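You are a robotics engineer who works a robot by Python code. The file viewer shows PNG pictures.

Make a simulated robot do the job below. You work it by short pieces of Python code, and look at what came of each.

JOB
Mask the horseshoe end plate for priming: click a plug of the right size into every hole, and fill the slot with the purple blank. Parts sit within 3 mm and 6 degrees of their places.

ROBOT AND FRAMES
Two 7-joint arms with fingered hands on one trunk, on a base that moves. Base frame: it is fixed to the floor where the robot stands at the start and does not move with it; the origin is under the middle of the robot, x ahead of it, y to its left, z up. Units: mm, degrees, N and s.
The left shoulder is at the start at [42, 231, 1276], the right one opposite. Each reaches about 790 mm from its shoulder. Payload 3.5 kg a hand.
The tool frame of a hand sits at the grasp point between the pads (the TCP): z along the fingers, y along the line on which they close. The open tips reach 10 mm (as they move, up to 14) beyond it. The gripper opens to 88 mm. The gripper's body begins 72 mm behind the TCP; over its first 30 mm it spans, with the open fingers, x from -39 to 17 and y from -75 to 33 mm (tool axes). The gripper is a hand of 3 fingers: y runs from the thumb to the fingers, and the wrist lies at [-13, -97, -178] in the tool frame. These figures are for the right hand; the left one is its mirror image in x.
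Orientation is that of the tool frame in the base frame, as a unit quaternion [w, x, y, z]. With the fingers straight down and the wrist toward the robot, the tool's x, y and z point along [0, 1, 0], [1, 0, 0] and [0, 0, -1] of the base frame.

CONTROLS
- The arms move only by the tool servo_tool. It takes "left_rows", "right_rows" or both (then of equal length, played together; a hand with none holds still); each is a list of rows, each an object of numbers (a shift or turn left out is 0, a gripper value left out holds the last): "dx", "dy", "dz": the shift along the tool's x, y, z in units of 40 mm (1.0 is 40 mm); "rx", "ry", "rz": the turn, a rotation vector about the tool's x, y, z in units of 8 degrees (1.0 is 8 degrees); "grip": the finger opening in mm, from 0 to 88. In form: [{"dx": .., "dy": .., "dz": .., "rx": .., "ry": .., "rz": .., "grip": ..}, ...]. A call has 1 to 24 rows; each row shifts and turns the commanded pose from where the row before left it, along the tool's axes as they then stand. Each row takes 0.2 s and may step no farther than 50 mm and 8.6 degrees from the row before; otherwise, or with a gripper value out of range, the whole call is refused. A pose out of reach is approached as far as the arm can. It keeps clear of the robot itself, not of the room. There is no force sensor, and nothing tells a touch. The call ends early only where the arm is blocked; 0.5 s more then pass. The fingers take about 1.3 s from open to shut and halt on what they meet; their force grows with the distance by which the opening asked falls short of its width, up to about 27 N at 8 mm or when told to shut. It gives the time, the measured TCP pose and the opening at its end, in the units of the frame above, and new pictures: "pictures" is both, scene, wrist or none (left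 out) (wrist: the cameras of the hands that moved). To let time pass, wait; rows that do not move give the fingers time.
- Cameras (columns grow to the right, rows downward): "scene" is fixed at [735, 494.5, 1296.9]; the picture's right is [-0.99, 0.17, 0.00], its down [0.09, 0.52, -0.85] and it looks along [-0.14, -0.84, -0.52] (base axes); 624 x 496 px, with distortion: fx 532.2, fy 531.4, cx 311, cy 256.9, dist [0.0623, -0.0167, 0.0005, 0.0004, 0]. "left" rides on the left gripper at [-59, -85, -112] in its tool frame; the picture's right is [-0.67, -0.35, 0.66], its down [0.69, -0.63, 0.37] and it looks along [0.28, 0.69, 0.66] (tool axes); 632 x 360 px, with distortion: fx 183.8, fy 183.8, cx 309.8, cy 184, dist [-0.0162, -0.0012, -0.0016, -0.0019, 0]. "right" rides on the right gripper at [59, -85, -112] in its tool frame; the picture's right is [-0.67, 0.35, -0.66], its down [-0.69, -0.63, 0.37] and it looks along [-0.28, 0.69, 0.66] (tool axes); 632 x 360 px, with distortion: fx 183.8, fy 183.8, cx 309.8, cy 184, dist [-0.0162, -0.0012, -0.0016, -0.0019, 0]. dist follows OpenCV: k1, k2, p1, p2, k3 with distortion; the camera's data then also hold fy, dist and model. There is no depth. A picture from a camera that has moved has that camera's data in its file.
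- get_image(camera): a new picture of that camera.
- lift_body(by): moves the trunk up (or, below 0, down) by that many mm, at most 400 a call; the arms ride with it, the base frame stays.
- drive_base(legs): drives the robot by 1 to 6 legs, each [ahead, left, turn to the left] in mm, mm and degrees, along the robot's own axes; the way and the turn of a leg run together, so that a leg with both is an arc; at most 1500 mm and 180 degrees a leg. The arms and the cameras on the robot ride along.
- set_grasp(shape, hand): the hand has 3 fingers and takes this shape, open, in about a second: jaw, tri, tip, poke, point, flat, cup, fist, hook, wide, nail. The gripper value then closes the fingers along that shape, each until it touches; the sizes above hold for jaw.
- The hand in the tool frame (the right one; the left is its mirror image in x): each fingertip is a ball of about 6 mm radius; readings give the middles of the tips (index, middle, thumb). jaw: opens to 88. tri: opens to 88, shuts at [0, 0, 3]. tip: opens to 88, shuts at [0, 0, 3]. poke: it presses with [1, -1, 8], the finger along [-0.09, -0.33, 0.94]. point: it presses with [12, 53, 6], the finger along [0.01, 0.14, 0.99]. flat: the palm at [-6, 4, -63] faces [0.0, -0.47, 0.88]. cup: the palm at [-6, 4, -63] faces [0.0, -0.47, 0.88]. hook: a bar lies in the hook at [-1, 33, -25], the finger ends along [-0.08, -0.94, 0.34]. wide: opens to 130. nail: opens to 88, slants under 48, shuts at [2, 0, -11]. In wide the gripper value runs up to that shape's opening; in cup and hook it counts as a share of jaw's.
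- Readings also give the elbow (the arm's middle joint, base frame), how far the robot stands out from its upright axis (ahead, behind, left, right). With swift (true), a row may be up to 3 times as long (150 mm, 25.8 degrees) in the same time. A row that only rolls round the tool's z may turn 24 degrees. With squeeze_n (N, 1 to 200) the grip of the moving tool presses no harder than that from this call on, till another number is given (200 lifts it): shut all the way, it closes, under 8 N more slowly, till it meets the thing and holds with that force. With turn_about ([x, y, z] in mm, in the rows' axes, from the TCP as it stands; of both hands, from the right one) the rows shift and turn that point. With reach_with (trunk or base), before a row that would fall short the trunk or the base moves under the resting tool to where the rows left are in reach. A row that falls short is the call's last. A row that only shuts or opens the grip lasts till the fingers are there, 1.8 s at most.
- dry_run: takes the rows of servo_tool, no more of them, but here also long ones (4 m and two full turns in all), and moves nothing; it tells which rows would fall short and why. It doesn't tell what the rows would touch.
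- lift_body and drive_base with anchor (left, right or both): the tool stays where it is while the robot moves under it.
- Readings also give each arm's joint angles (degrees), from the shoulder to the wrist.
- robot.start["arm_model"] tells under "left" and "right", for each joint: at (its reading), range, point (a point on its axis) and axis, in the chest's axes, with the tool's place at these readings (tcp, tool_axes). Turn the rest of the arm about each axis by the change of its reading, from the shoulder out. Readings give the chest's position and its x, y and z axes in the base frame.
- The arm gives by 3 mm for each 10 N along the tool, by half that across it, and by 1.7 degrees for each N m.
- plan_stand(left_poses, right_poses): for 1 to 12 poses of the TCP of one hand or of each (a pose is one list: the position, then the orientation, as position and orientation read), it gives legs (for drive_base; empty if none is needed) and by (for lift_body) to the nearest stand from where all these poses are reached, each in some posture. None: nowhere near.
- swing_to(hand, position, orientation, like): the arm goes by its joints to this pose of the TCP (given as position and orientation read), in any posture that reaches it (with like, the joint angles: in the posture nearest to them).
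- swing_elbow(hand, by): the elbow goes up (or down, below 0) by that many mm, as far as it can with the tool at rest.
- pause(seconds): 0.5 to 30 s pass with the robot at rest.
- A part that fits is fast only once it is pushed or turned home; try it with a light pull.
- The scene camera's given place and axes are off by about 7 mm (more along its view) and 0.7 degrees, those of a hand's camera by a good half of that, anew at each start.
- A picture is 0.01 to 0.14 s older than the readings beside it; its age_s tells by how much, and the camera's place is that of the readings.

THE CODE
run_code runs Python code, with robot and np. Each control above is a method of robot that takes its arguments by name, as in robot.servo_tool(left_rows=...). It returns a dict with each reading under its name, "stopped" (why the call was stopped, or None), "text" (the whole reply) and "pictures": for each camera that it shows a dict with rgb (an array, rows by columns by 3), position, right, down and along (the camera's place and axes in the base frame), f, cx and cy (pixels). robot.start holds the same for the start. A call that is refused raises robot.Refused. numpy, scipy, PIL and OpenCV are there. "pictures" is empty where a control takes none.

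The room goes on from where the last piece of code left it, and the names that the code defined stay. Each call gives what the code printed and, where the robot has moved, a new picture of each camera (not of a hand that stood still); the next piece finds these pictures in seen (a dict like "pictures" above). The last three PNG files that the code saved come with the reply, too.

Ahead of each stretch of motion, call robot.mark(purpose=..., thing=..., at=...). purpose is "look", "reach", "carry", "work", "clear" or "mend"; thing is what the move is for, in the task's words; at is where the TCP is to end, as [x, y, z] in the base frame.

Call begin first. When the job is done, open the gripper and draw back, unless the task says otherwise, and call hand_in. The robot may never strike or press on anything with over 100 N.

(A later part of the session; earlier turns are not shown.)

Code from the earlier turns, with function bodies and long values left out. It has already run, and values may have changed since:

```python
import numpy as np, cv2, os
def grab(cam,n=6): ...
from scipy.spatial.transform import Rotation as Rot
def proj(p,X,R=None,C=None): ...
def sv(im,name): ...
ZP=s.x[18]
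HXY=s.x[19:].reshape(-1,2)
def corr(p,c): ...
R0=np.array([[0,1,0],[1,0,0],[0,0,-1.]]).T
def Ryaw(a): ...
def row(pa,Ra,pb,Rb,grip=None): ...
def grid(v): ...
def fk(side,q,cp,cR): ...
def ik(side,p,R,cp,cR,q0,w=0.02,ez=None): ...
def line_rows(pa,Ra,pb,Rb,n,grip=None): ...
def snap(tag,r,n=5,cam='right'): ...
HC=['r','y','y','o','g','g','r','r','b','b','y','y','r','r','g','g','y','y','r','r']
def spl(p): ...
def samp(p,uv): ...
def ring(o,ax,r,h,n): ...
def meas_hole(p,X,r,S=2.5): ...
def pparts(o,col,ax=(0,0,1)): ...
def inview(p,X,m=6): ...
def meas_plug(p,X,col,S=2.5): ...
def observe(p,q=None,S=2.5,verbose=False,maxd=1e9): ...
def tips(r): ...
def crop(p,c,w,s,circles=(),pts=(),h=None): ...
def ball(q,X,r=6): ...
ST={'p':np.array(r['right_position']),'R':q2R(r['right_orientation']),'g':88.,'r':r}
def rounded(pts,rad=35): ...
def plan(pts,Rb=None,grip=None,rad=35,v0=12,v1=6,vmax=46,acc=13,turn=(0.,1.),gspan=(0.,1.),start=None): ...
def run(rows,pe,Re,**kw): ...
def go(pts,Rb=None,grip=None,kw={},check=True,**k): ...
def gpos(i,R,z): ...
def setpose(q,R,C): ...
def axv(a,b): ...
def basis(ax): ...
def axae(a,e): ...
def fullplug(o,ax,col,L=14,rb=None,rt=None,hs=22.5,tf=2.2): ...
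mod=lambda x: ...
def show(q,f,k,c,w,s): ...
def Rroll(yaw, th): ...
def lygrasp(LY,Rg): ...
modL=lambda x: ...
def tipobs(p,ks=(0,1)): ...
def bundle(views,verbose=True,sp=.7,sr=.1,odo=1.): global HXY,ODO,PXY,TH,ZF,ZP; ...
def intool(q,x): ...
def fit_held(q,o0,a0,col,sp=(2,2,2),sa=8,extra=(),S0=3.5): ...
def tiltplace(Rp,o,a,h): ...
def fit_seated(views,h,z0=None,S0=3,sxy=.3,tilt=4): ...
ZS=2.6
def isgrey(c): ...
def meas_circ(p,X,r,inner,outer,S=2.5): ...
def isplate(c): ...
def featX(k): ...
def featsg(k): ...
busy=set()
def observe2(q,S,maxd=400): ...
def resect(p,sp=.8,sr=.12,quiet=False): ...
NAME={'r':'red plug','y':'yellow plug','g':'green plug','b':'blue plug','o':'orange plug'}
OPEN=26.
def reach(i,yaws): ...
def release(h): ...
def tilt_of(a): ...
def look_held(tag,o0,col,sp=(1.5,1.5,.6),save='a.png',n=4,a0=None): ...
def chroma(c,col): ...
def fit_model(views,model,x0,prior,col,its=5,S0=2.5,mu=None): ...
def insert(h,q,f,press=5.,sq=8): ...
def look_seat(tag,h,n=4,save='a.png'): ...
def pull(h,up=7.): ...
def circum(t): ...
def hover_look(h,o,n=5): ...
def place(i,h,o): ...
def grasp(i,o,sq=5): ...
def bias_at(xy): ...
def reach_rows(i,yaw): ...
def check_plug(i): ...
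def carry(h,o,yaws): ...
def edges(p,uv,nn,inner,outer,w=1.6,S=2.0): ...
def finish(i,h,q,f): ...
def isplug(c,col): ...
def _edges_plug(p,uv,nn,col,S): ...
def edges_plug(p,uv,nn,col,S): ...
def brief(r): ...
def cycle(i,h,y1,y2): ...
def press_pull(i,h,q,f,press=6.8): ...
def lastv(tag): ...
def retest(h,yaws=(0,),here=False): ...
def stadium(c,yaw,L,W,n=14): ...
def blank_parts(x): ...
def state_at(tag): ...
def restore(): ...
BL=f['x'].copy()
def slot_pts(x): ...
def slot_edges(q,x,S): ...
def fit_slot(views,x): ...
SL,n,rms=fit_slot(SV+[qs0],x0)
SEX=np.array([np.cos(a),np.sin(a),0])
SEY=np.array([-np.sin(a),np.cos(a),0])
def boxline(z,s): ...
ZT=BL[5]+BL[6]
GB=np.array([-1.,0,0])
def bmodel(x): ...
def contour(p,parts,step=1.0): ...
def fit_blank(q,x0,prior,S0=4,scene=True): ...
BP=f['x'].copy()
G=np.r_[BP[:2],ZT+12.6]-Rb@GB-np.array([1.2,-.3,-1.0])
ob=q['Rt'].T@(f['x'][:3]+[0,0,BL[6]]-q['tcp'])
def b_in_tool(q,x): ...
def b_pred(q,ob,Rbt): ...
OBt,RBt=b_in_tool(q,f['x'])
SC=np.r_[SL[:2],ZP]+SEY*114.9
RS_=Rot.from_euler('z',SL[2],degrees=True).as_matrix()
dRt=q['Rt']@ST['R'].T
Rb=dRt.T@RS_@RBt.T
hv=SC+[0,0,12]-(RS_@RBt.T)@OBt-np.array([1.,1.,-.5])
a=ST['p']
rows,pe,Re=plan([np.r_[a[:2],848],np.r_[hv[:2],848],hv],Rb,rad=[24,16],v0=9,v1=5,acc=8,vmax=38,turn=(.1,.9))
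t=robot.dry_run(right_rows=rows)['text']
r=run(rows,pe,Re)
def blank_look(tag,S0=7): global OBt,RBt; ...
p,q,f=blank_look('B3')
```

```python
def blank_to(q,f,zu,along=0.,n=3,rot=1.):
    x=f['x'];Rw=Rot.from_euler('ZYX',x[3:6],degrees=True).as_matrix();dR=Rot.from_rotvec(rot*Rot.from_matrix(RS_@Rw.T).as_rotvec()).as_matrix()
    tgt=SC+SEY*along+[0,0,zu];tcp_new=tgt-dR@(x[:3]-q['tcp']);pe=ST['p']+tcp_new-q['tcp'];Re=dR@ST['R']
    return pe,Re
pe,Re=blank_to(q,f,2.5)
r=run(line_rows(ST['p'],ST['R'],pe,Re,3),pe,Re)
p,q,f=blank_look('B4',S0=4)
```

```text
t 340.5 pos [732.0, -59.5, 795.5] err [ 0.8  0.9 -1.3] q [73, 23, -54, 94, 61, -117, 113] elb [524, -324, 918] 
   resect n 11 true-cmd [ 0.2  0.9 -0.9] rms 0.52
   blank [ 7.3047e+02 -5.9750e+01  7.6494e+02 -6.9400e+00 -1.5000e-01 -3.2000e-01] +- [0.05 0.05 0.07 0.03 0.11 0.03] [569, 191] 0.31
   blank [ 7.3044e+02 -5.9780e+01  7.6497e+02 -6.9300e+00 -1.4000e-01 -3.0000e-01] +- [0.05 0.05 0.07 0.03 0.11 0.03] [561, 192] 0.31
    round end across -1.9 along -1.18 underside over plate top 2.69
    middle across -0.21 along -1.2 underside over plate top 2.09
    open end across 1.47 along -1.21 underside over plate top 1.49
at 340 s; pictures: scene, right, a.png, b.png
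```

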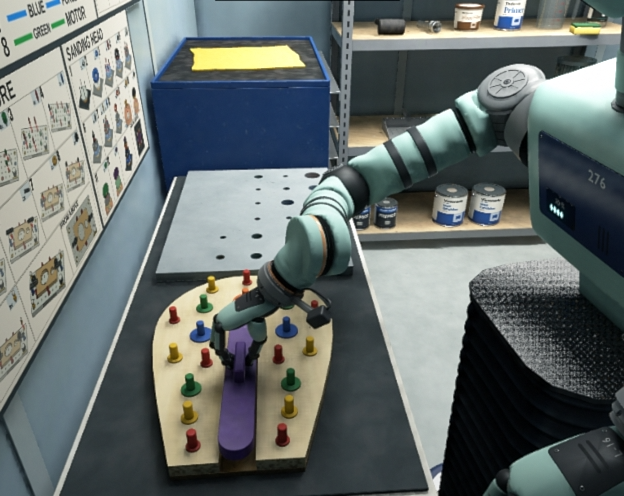

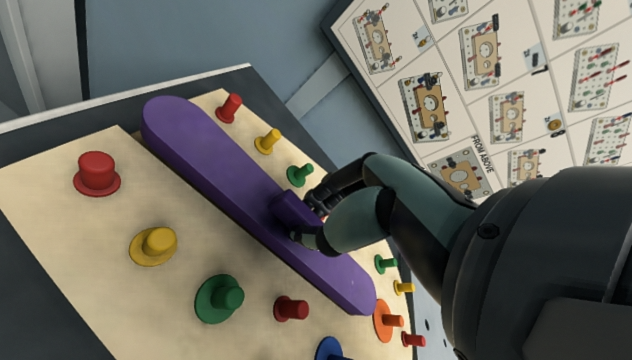

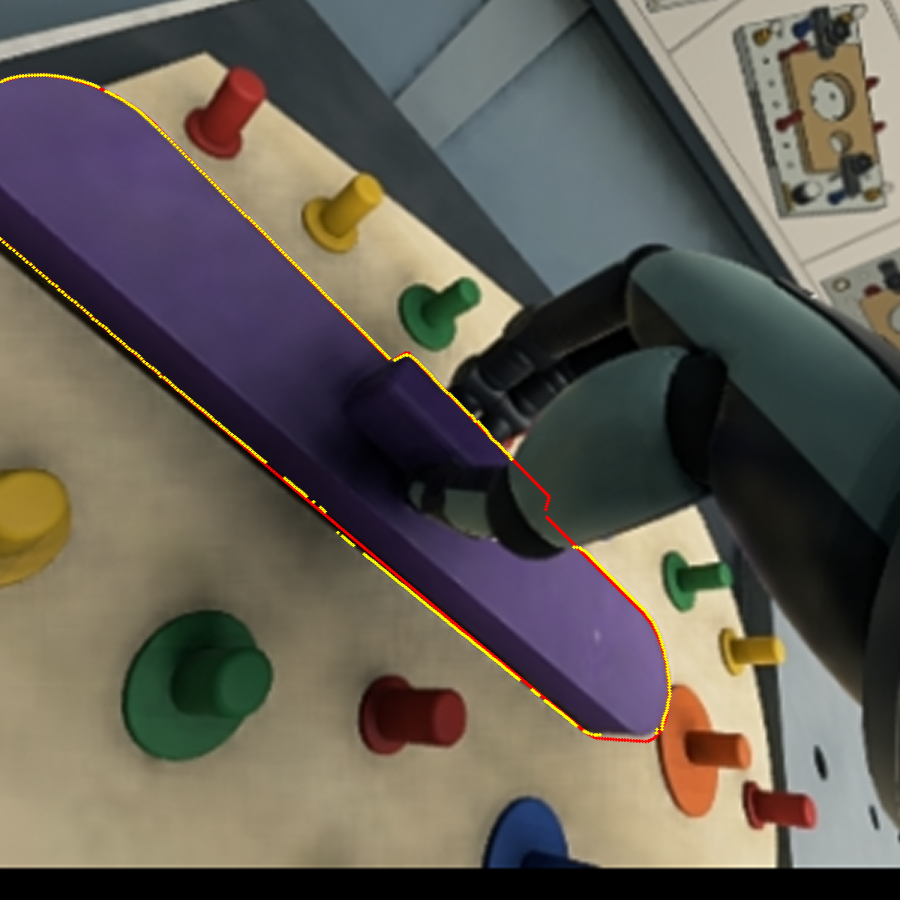

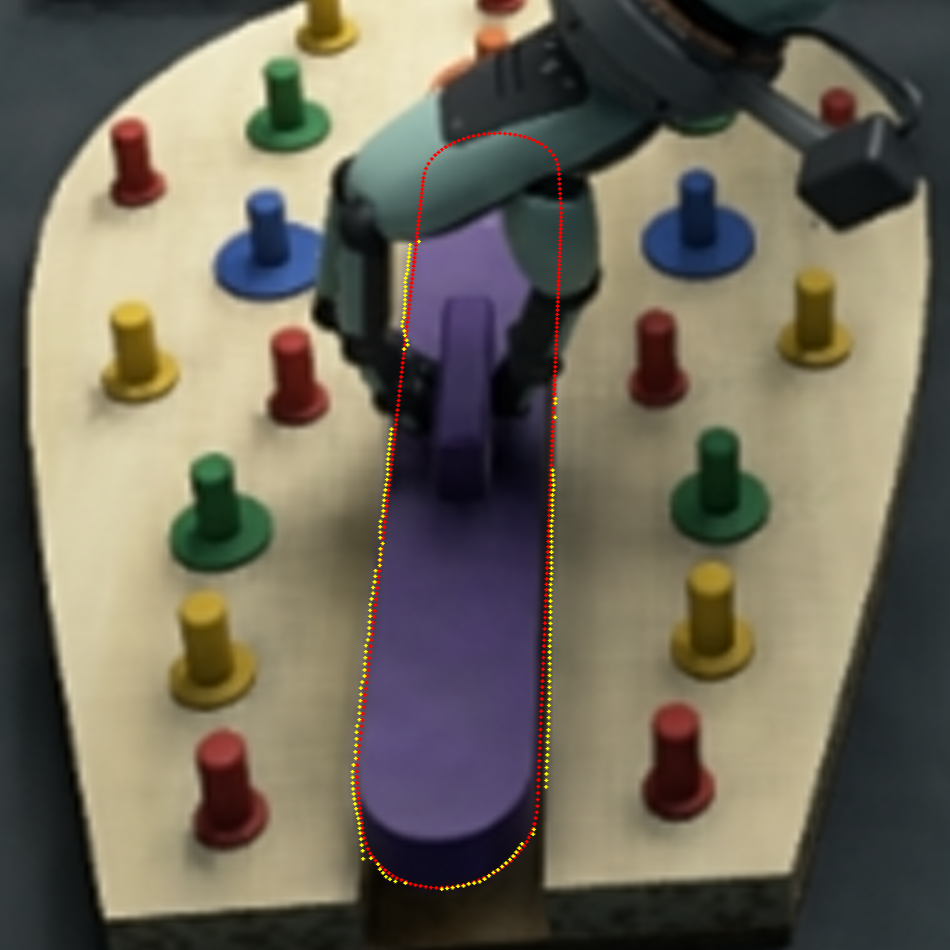

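```python
def top_pts(x,W):
    xy,_,_=stadium([0,0],0,BL[3],W,n=40);h=(BL[3]-W)/2;s=np.arange(-h+1,h,2.)
    nn=xy-np.c_[np.zeros(len(xy)),np.sign(xy[:,1])*h];nn/=np.linalg.norm(nn,axis=1)[:,None]
    xy=np.r_[xy,np.c_[np.full(len(s),W/2),s],np.c_[np.full(len(s),-W/2),s]];nn=np.r_[nn,np.tile([1,0],(len(s),1)),np.tile([-1,0],(len(s),1))]
    R=Rot.from_euler('ZYX',x[3:6],degrees=True).as_matrix()
    return np.c_[xy,np.full(len(xy),BL[6])]@R.T+x[:3],np.c_[nn,np.zeros(len(nn))]@R.T
def fit_top(views,x0,prior,W=42.2):
    x=np.array(x0,float);mu=x.copy()
    for it in range(6):
        A=[];y=[];dbg=[]
        for q in views:
            P3,N3=top_pts(x,W);uv=proj(q,P3);tg=proj(q,P3+np.cross(N3,[0,0,1])*.5)-uv;nn=np.c_[tg[:,1],-tg[:,0]];nn/=np.linalg.norm(nn,axis=1)[:,None];nn*=np.sign(((proj(q,P3+N3*.5)-uv)*nn).sum(1))[:,None]
            off,ok=edges(q,uv,nn,lambda c:isplug(c,'p'),lambda c:np.ones(c.shape[:-1],bool),S=3 if it<3 else 1.3)
            J=np.stack([((proj(q,top_pts(x+e*.02,W)[0])-uv)*nn).sum(1)/.02 for e in np.eye(6)],1);A.append(J[ok]);y.append(off[ok]);dbg.append((uv,nn,off,ok))
        A=np.concatenate(A);y=np.concatenate(y);wt=np.ones(len(y));Pm=np.diag(1/np.array(prior)**2)
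        for k in range(6):
            M=(A*wt[:,None]).T@A/.4**2+Pm;d=np.linalg.solve(M,(A*wt[:,None]).T@y/.4**2+Pm@(mu-x));e=y-A@d;wt=1/(1+(e/.3)**2)
        x+=d
    return dict(x=x,dbg=dbg,rms=np.sqrt((wt*e*e).sum()/wt.sum()),sd=np.sqrt(np.diag(np.linalg.inv(M))),vs=views)
def report(x):
    Rw=Rot.from_euler('ZYX',x[3:6],degrees=True).as_matrix();print('   ypr',x[3:].round(2))
    for nm,s in [('round end',-114.2),('middle',0),('open end',114.2)]:
        d=x[:3]+Rw@[0,s,0]-(SC+SEY*s);print('   ',nm,'across',round(d@SEX,2),'along',round(d@SEY,2),'underside',round(d[2],2))
vs=f['vs']
ft=fit_top(vs,f['x'],[2,2,1,2,1.,1]);print(ft['rms'],ft['sd'].round(2));report(ft['x'])
q3=resect(lastv('B3'),quiet=True);print('image change in hand',np.abs(lastv('B3')['rgb'].astype(float)-lastv('B4')['rgb'])[100:200,150:280].mean())
sv(show(q,ft,0,q['tcp']+[0,20,0],150,3.3),'a.png');sv(show(vs[1],ft,1,ft['x'][:3],95,5),'b.png')
```

```text
0.1683194811218116 [0.07 0.06 0.06 0.03 0.12 0.03]
   ypr [-6.54 -0.86 -0.36]
    round end across -0.03 along -0.99 underside 2.46
    middle across 0.88 along -1.0 underside 1.74
    open end across 1.78 along -1.0 underside 1.01
image change in hand 10.057
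at 340 s; pictures: a.png, b.png
```

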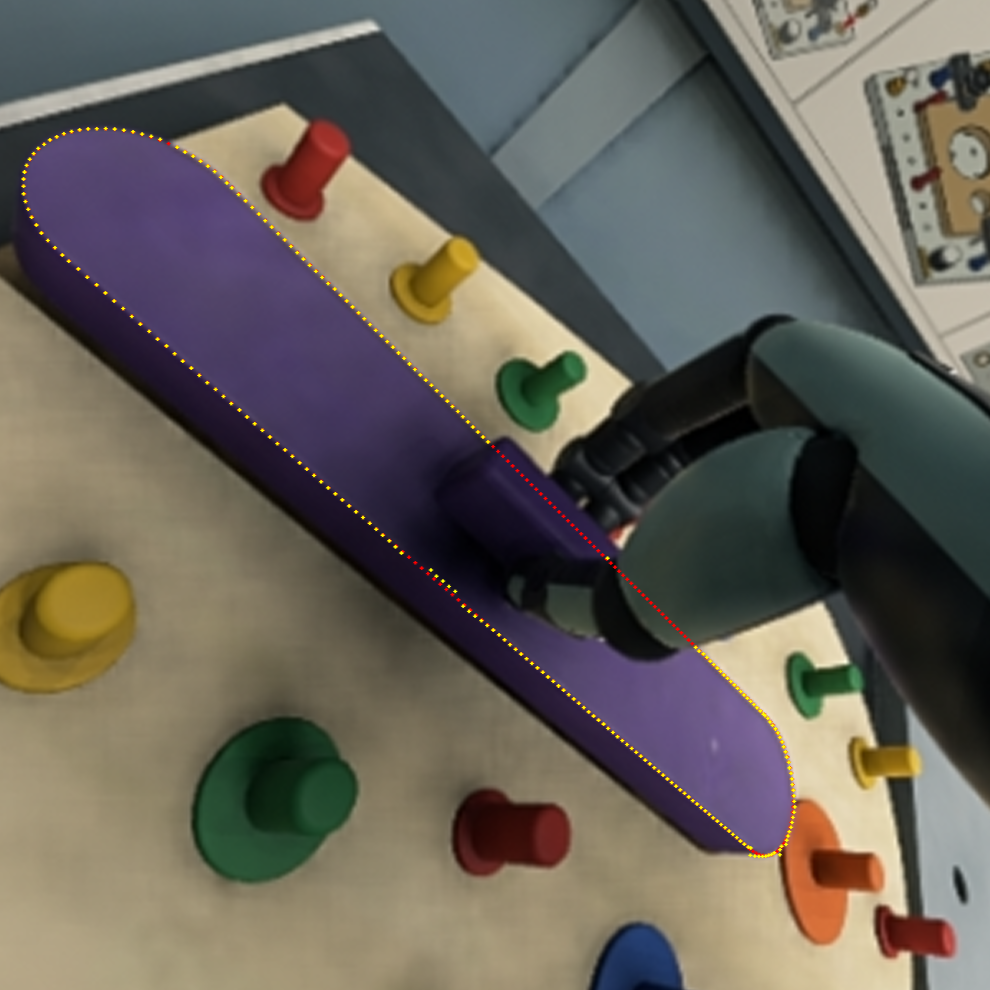

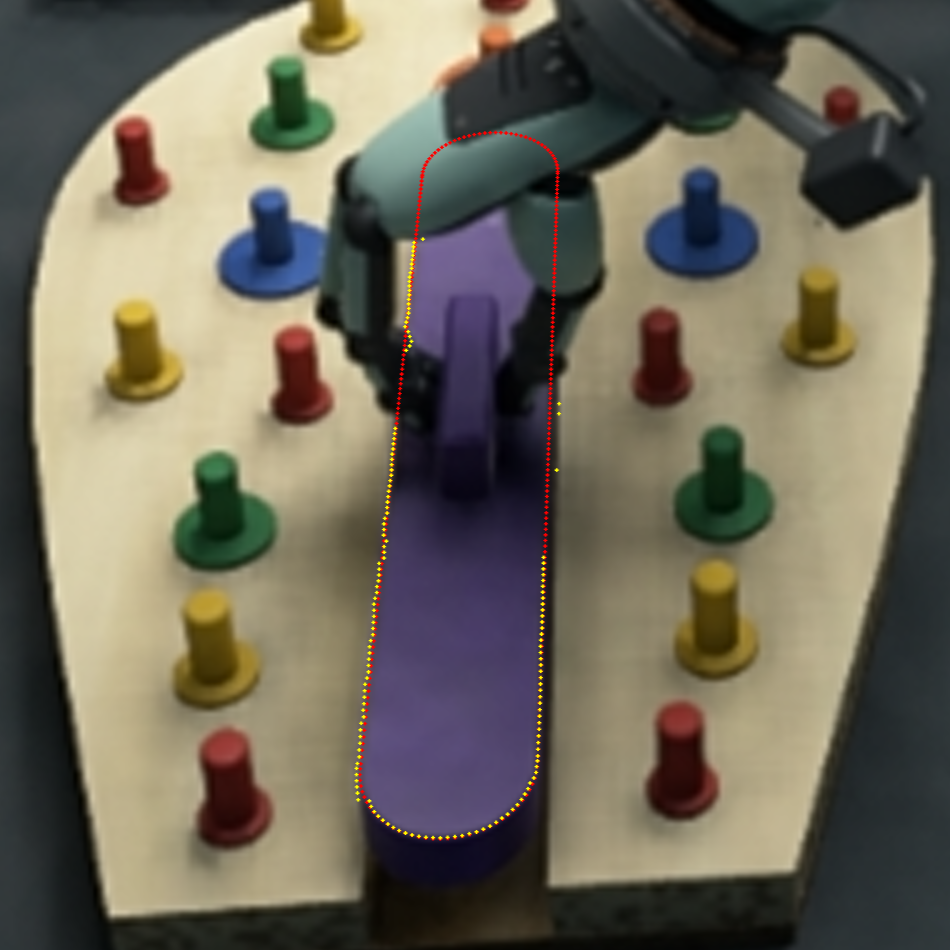

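```python
def blank_look(tag):
    global OBt,RBt
    p=snap(tag,ST['r'],5);q=resect(p);sc,_=grab('scene',4);spl(sc);qs=corr(sc,'scene')
    f=fit_top([q,qs],b_pred(q,OBt,RBt),[3,3,3,2,2,2]);f=fit_top([q,qs],f['x'],[3,3,3,2,2,2]);report(f['x'])
    OBt,RBt=b_in_tool(q,f['x']);print('   in tool',OBt.round(1),round(f['rms'],2))
    sv(show(q,f,0,q['tcp']+[0,20,0],150,3.3),'a.png');sv(show(qs,f,1,f['x'][:3],95,5),'b.png')
    return p,q,f
OBt,RBt=b_in_tool(q,ft['x']);print(OBt.round(1))
p1,Re=blank_to(q,ft,1.8,along=.3)
rows=[row(ST['p'],ST['R'],p1,Re),row(p1,Re,p1-[0,0,.6],Re),row(p1-[0,0,.6],Re,p1-[0,0,3],Re),row(p1-[0,0,3],Re,p1-[0,0,6],Re)]
r=run(rows,p1-[0,0,6],Re)
p,q,f=blank_look('B5')
```

```text
[ 0.5 -1.4 31.3]
 t 341.6 pos [732.2, -58.8, 792.1] err [1.3 0.5 1.2] q [72, 23, -54, 93, 61, -116, 112] elb [523, -324, 916] 
   resect n 11 true-cmd [ 0.6  0.6 -0.2] rms 0.33
   ypr [-6.44  0.19 -0.31]
    round end across -0.44 along -0.02 underside -2.92
    middle across 0.26 along -0.02 underside -3.55
    open end across 0.96 along -0.03 underside -4.18
   in tool [ 0.3 -1.4 31.3] 0.15
at 342 s; pictures: scene, right, a.png, b.png
```

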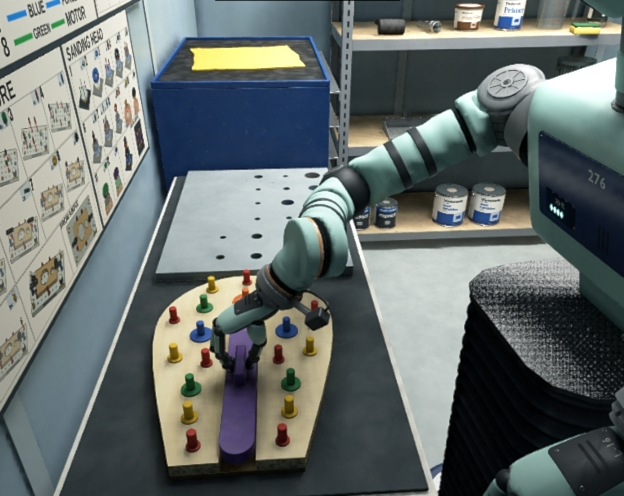

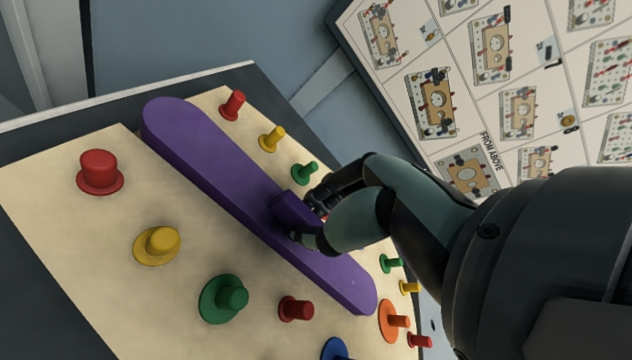

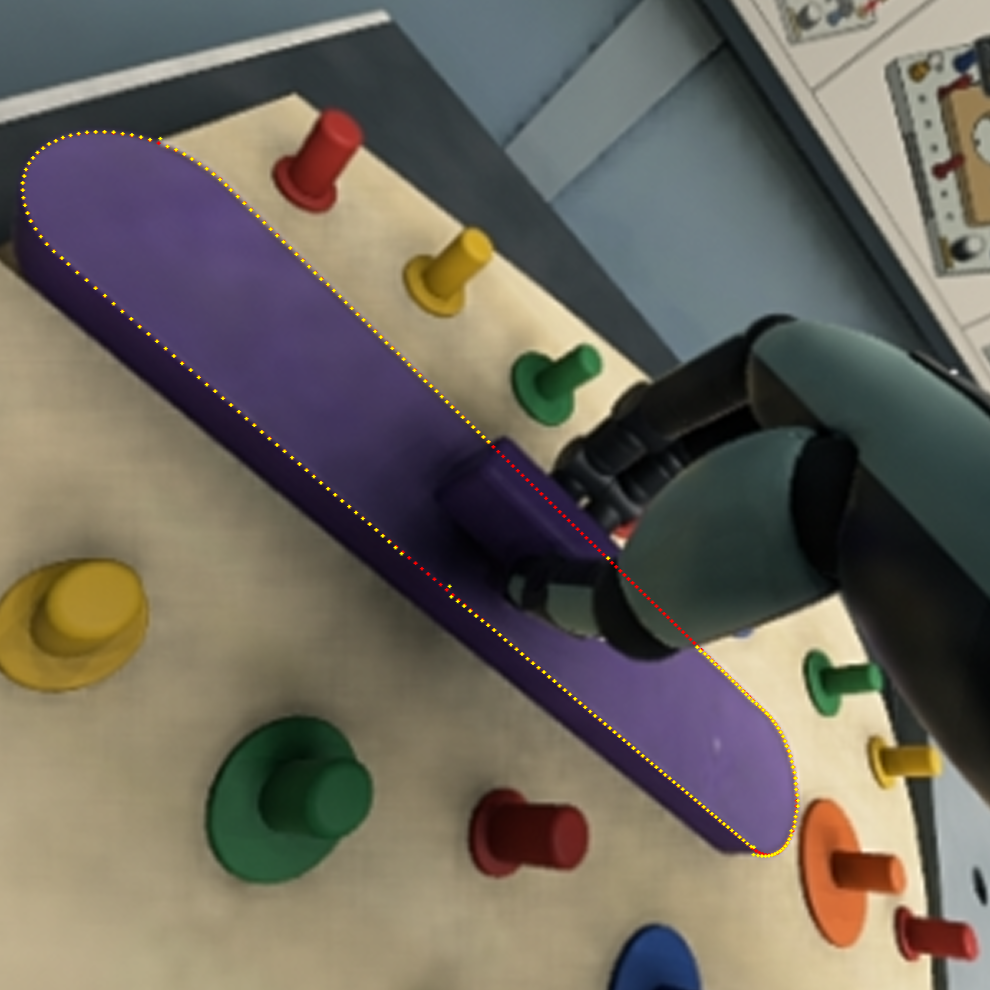

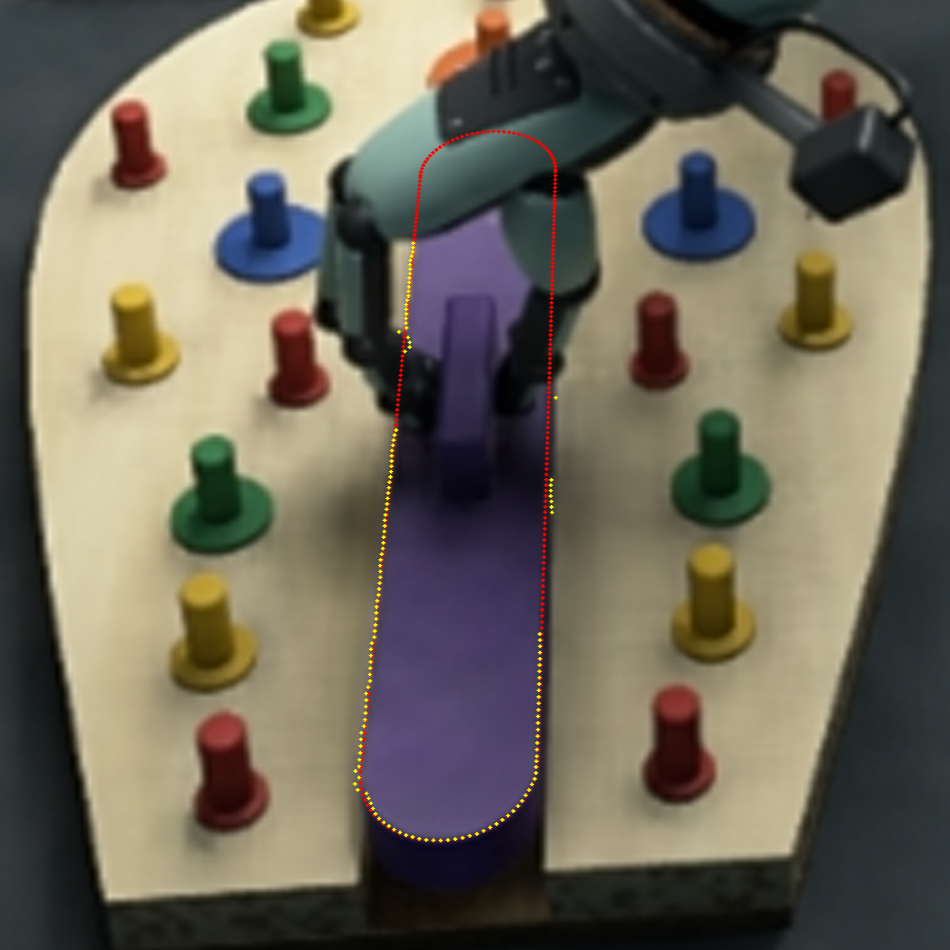

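```python
p1,Re=blank_to(q,f,-18,along=-.4,rot=.8);a=ST['p'];Ra=ST['R']
robot.mark(purpose='work',thing='purple blank',at=p1.tolist())
rows=line_rows(a,Ra,p1,Re,4)+[row(p1,Re,p1-[0,0,3],Re),row(p1-[0,0,3],Re,p1-[0,0,5],Re)]
r=run(rows,p1-[0,0,5],Re)
p,q,f=blank_look('B6');print(r['right_fingertips'])
```

```text
t 343.1 pos [732.6, -59.6, 776.3] err [2.1 0.1 4.9] q [71, 23, -55, 93, 58, -112, 111] elb [519, -324, 909] 
   resect n 11 true-cmd [ 0.3 -0.1  3.8] rms 0.42
   ypr [-6.28 -3.26 -0.21]
    round end across 0.08 along -1.18 underside -16.64
    middle across 0.49 along -1.18 underside -17.06
    open end across 0.9 along -1.18 underside -17.48
   in tool [ 0.2 -0.8 29.4] 0.24
[[5.2, 9.6, 3.4], [-9.4, 10.5, 3.6], [0.4, -11.1, 2.3]]
at 343 s; pictures: scene, right, a.png, b.png
```

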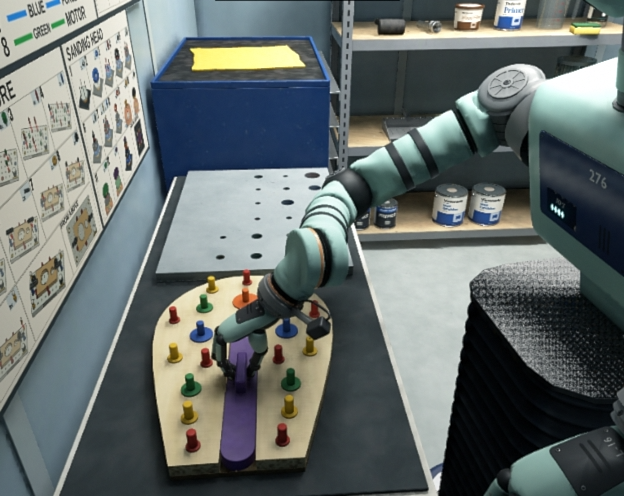

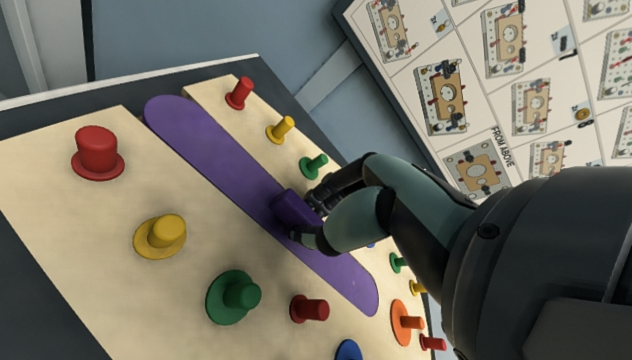

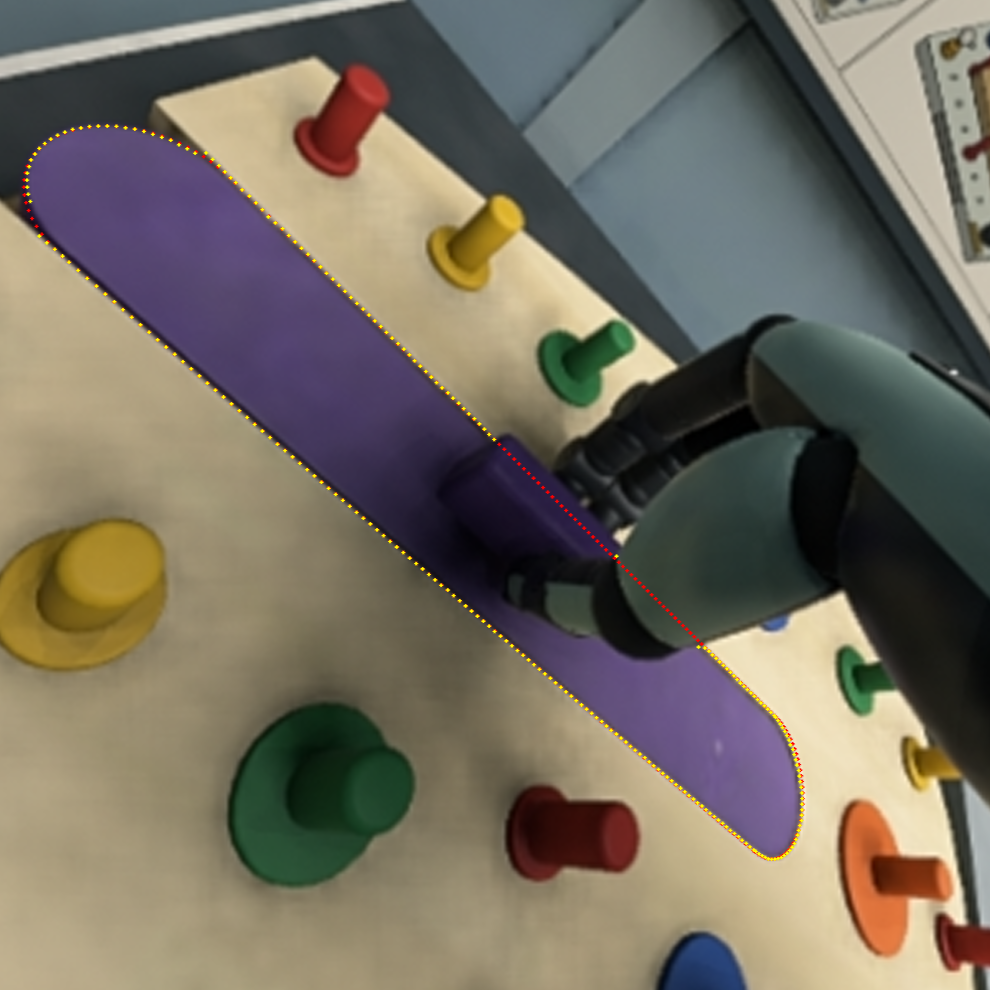

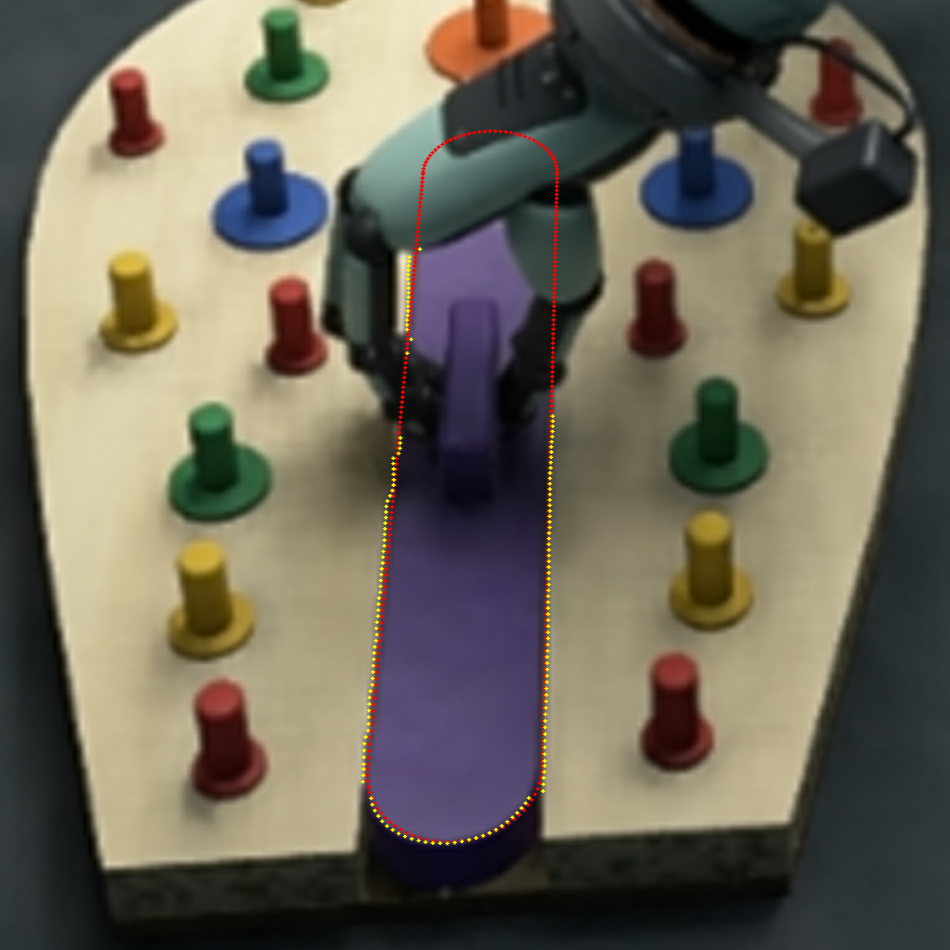

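```python
def top_overlay(q,x,col): return (proj(q,top_pts(x,42.2)[0][:80]),col)
x0=np.r_[SC[:2]+SEY[:2]*-.9+SEX[:2]*.5,ZP-BL[6],-6.2,0,0]
def fit_top2(views,x0,prior):
    # blank's top edge by the light-purple side only, narrow window
    global edges
    e0=edges
    def e1(p,uv,nn,inner,outer,w=1.6,S=2.):
        t=np.arange(-4,4.01,.1);pr=samp(p,uv[:,None]+t[None,:,None]*nn[:,None]);ch=pr[...,2]-pr[...,1];off=np.zeros(len(uv));ok=np.zeros(len(uv),bool)
        for i in range(len(uv)):
            top=ch[i,:10].mean()
            if top<18 or not isplug(pr[i,5],'p'):continue
            b=pr[i,:,2];lo=b[20:60].min();hi=b[:10].mean()
            if hi-lo<.35*hi:continue
            k=np.where(b[10:]<(hi+min(lo,.3*hi))/2)[0]
            if len(k):off[i]=t[k[0]+10];ok[i]=abs(off[i])<S
        return off,ok
    edges=e1
    try: return fit_top(views,x0,prior)
    finally: edges=e0
f2=fit_top2(f['vs'],x0,[1,1,2,.5,.3,.5]);report(f2['x']);print(f2['rms'],f2['sd'].round(2),[int(d[3].sum()) for d in f2['dbg']])
sv(np.vstack([crop(q,(175,135),50,12,h=30),crop(q,(345,290),50,12,h=30)]),'a.png')
sv(crop(f['vs'][1],(238,455),35,14,h=25),'b.png')
```

```text
ypr [-6.48  0.11  0.02]
    round end across -0.9 along -0.67 underside -17.8
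    middle across -0.11 along -0.67 underside -17.75
    open end across 0.67 along -0.67 underside -17.71
0.15270174250079224 [0.11 0.06 0.09 0.05 0.17 0.04] [112, 66]
at 343 s; pictures: a.png, b.png
```

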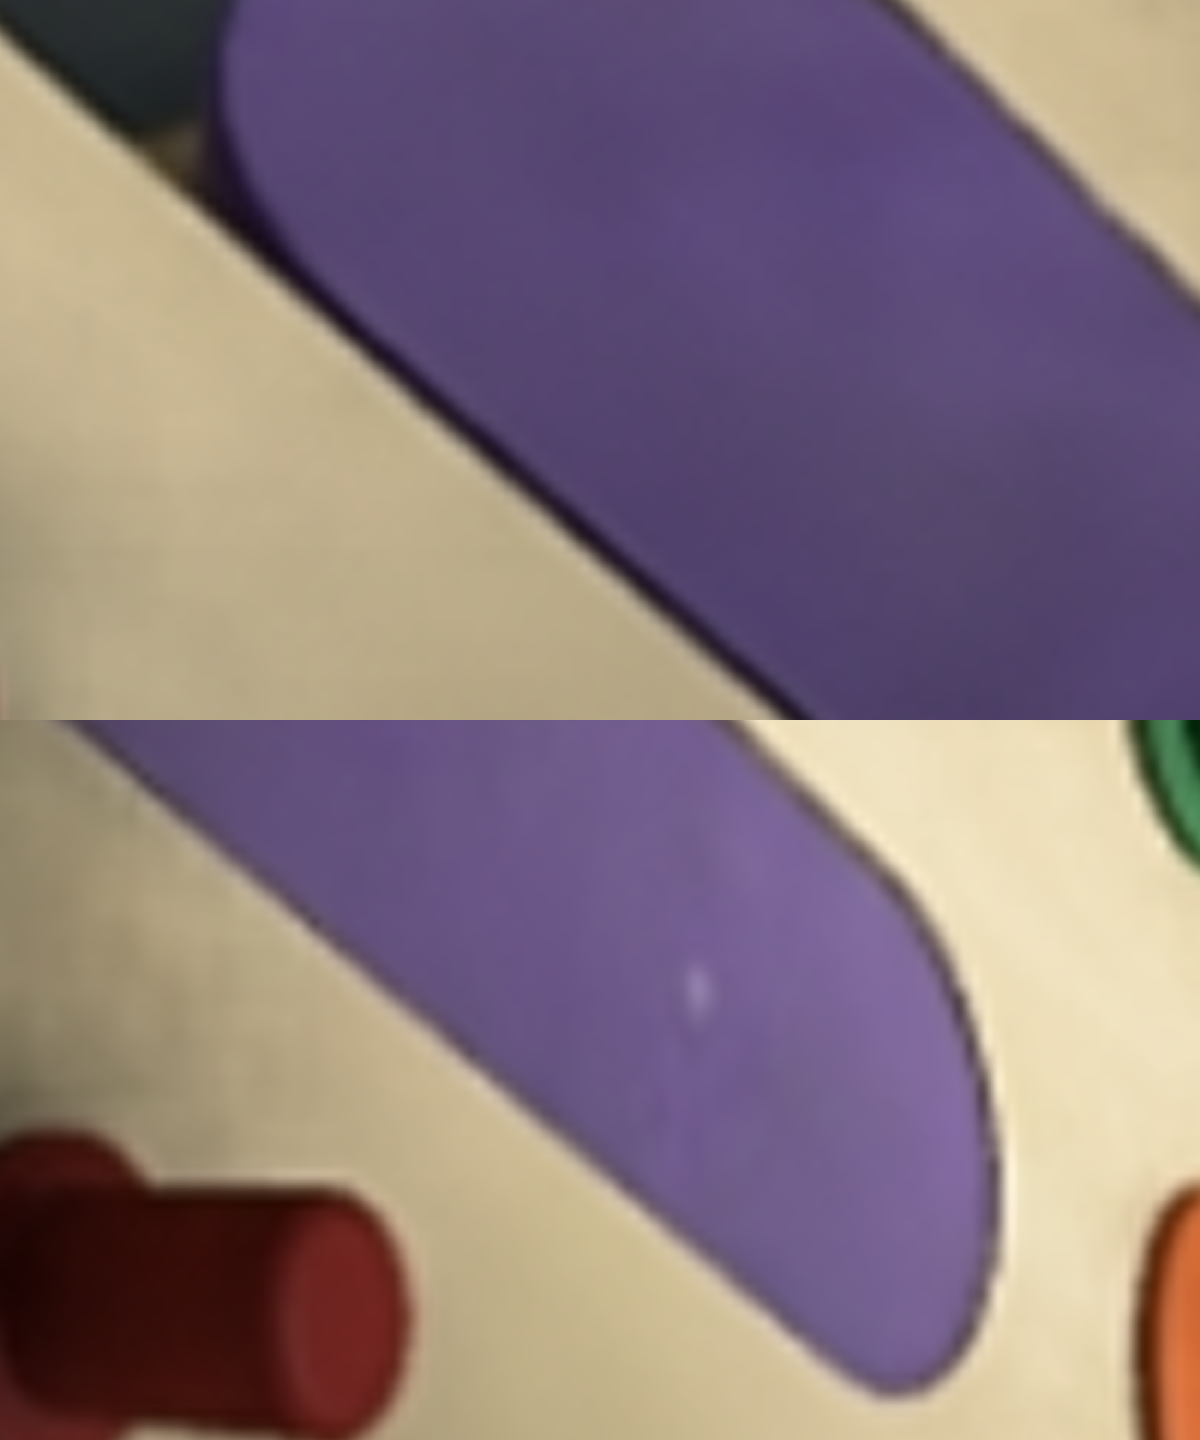

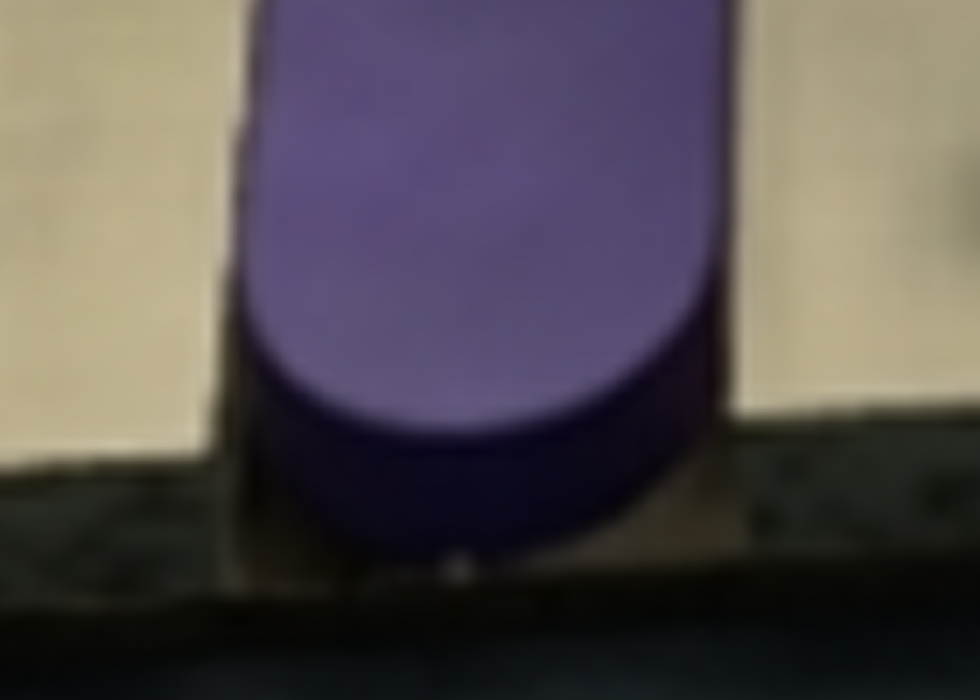

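```python
OBt,RBt=b_in_tool(q,f2['x']);xb=f2['x'].copy()
r=go([ST['p']+[0,0,7.0]],v0=4,v1=3.5,vmax=5,check=False)
p=snap('B7',r,5);q=resect(p);sc,_=grab('scene',4);spl(sc);qs=corr(sc,'scene');z1=q['tcp'][2]
f2=fit_top2([q,qs],xb,[1,1,3,.5,1,.5]);report(f2['x']);print(f2['rms'],b_in_tool(q,f2['x'])[0].round(1),OBt.round(1))
sv(np.vstack([crop(q,(175,135),50,10,h=30),crop(q,(345,290),50,10,h=30)]),'a.png')
```

```text
t 343.9 pos [731.0, -60.0, 778.2] err [ 0.5 -0.3 -0.2] q [71, 23, -55, 93, 58, -114, 111] elb [519, -325, 911] 
   resect n 11 true-cmd [ 0.8 -0.1 -0.2] rms 0.4
   ypr [-6.42 -0.42  0.63]
    round end across -0.16 along -0.44 underside -17.59
    middle across 0.48 along -0.45 underside -16.34
    open end across 1.13 along -0.46 underside -15.09
0.14533099196006205 [ 1.  -1.2 31.6] [ 0.8 -1.5 30.1]
at 344 s; pictures: scene, right, a.png
```

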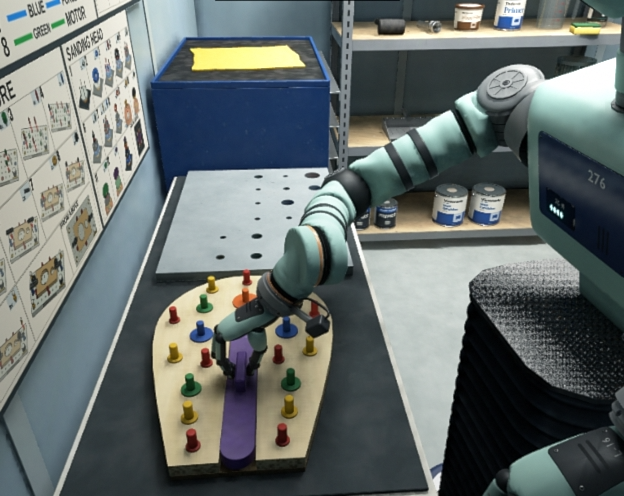

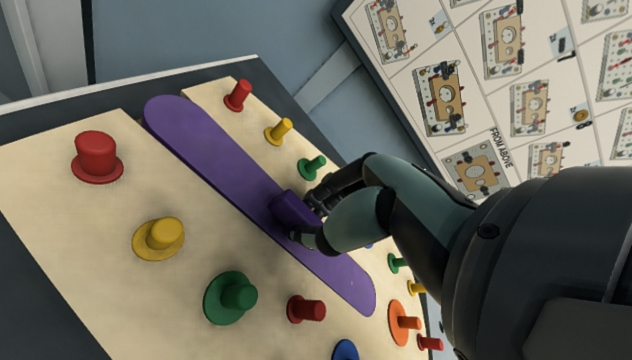

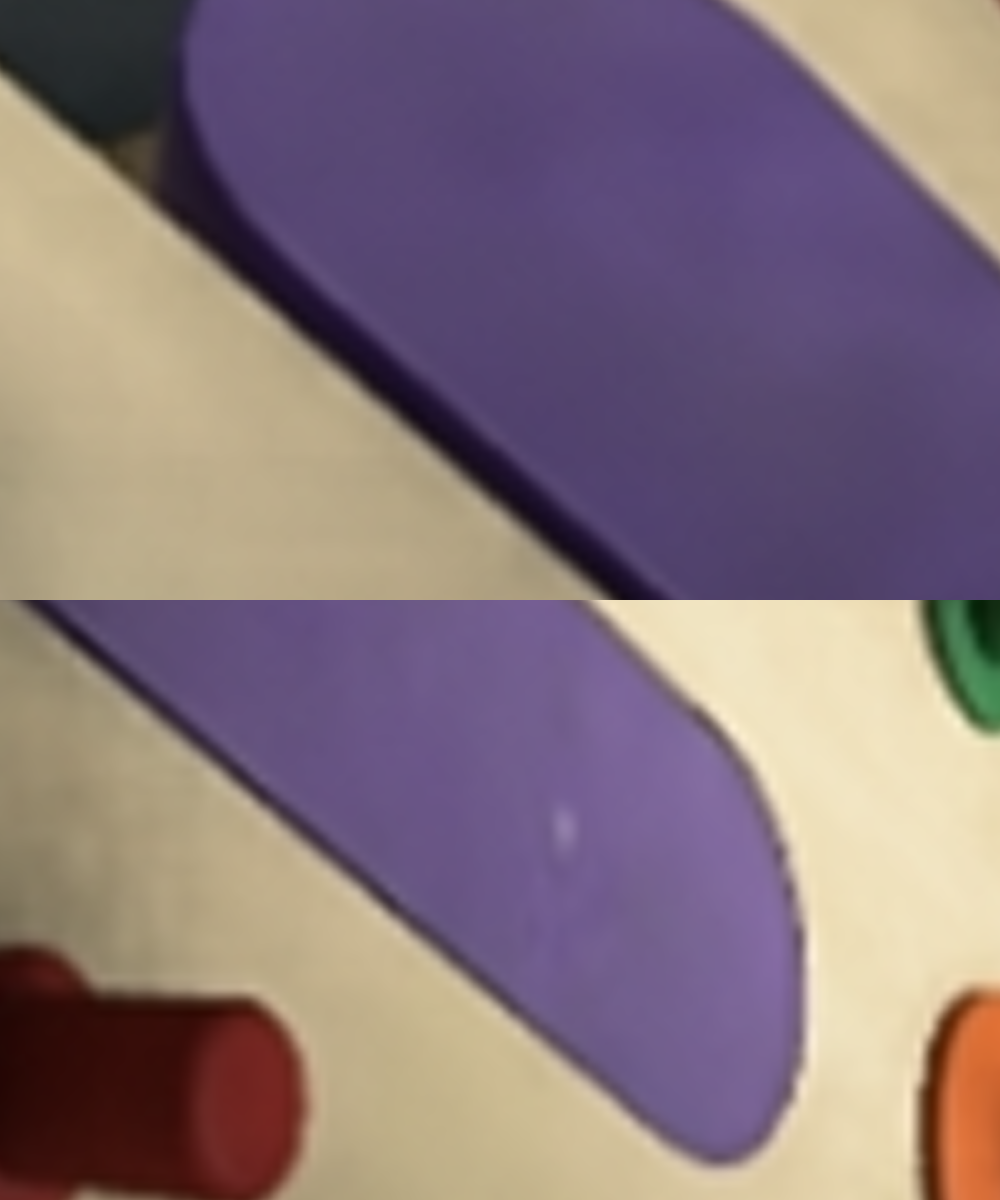

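```python
r=go([ST['p']-[0,0,10]],v0=4,v1=3,vmax=4,check=False)
p=snap('B8',r,5);q=resect(p);sc,_=grab('scene',4);spl(sc);qs=corr(sc,'scene')
f2=fit_top2([q,qs],xb,[1,1,3,.5,1,.5]);report(f2['x']);print(f2['rms'],b_in_tool(q,f2['x'])[0].round(1))
```

```text
t 344.7 pos [731.1, -59.7, 774.6] err [0.6 0.  6.2] q [71, 23, -55, 92, 57, -112, 111] elb [516, -324, 908] 
   resect n 11 true-cmd [0.7 0.2 6. ] rms 0.45
   ypr [-6.48  0.26  0.03]
    round end across -0.75 along -0.67 underside -17.87
    middle across 0.03 along -0.67 underside -17.81
    open end across 0.82 along -0.67 underside -17.76
0.15297611135068329 [ 0.5 -1.6 29.3]
at 345 s; pictures: scene, right
```

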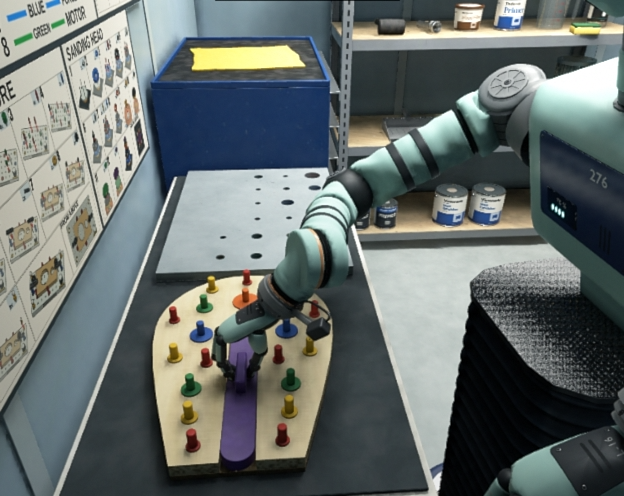

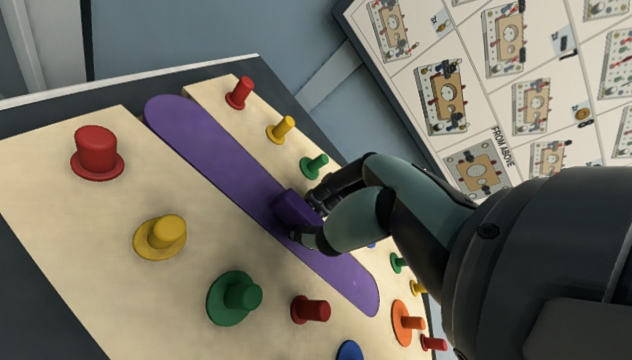

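```python
robot.mark(purpose='clear',thing='purple blank',at=(ST['p']+[0,0,7.3]).tolist())
a=ST['p'];R=ST['R'];pe=a+[0,0,7.3]
r=run([row(a,R,a+[0,0,4],R),row(a+[0,0,4],R,pe,R),dict(grip=OPEN)],pe,R)
p=snap('B9',r,5);q=resect(p);sc,_=grab('scene',4);spl(sc);qs=corr(sc,'scene')
f2=fit_top2([q,qs],xb,[1,1,3,.5,1,.5]);report(f2['x'])
def retest(h,yaws=(0,),up=1.6):
    print('--- pull test',h,HC[h]);busy.clear();busy.add(('s',h));a=ST['p']
    for yaw in yaws:
        Rb=Ryaw(yaw);G=np.r_[HXY[h],ZP+ZS+12.2]-Rb@np.array([-1.3,.3,0])-bias_at(HXY[h])
        rows,pe,Re=plan([np.r_[a[:2],816],np.r_[G[:2],816],G],Rb,rad=[13,13],v0=12,v1=6,vmax=36,turn=(.15,.85))
        t=robot.dry_run(right_rows=rows)['text']
        if 'every row' in t:break
    else: raise RuntimeError(t)
    robot.mark(purpose='reach',thing=NAME[HC[h]],at=pe.tolist())
    r=run(rows,pe,Re);assert not r['stopped']
    p=snap('t%d'%h,ST['r'],4);q=resect(p,quiet=True);o=q['Rt'].T@(np.r_[HXY[h],ZP+ZS]-q['tcp']);z0=q['tcp'][2];print('   stem in tool',o.round(1))
    assert np.abs(o[:2]-[-1.3,.3]).max()<3.5 and o[2]>9.5
    R=ST['R'];p0=ST['p'].copy();e=np.r_[o[:2]-[-1.3,.3],0];rows=[]
    if np.abs(e).max()>1.3: rows.append(row(p0,R,p0+R@e,R));p0=p0+R@e
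    pe=p0+[0,0,up];rows+=[dict(grip=0.),row(p0,R,pe,R)]
    robot.mark(purpose='work',thing=NAME[HC[h]],at=pe.tolist())
    r=run(rows,pe,R,squeeze_n=8)
    p=snap('tu%d'%h,r,4);q=resect(p,quiet=True);f=fit_seated([q],h,tilt=2);z1=q['tcp'][2]
    assert f['h']<3.4,'came up'
    busy.clear();p,q,f=release(h);print('   == hole',h,'hand rose',round(z1-z0,1),'of',up,'; spring-back',round(q['tcp'][2]-z1,1))
retest(10,(3,8))
```

```text
t 346.8 pos [731.7, -58.4, 773.8] err [ 1.2  1.3 -1.9] q [71, 23, -55, 93, 58, -113, 111] elb [516, -324, 908] 
   resect n 10 true-cmd [-0.3  0.7 -1.3] rms 0.4
   ypr [-6.14  0.33  0.05]
    round end across -0.87 along -0.39 underside -17.77
    middle across -0.77 along -0.39 underside -17.68
    open end across -0.67 along -0.39 underside -17.58
--- pull test 10 y
 t 348.8 pos [822.8, -118.2, 776.9] err [ 0.   0.  -0.5] q [74, 29, -50, 75, 58, -87, 77] elb [531, -350, 937] 
   stem in tool [-0.5  1.3 11. ]
 t 350.7 pos [824.0, -117.4, 776.3] err [ 1.2  0.8 -2.7] q [74, 29, -50, 75, 58, -87, 77] elb [529, -349, 938] 
 seated 10 dxy [0.03 0.04] flange top over plate 2.23 +- 0.47 tilt [ 0.5 -0.6] [0.52] 0.22
 t 352.2 pos [823.4, -117.5, 777.9] err [ 0.6  0.7 -1.1] q [74, 29, -50, 75, 58, -87, 77] elb [531, -348, 938] 
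 seated 10 dxy [-0.02 -0.  ] flange top over plate 2.17 +- 0.38 tilt [ 0.3 -0.6] [0.79] 0.19
   == hole 10 hand rose -0.1 of 1.6 ; spring-back 1.1
at 352 s; pictures: scene, right
```

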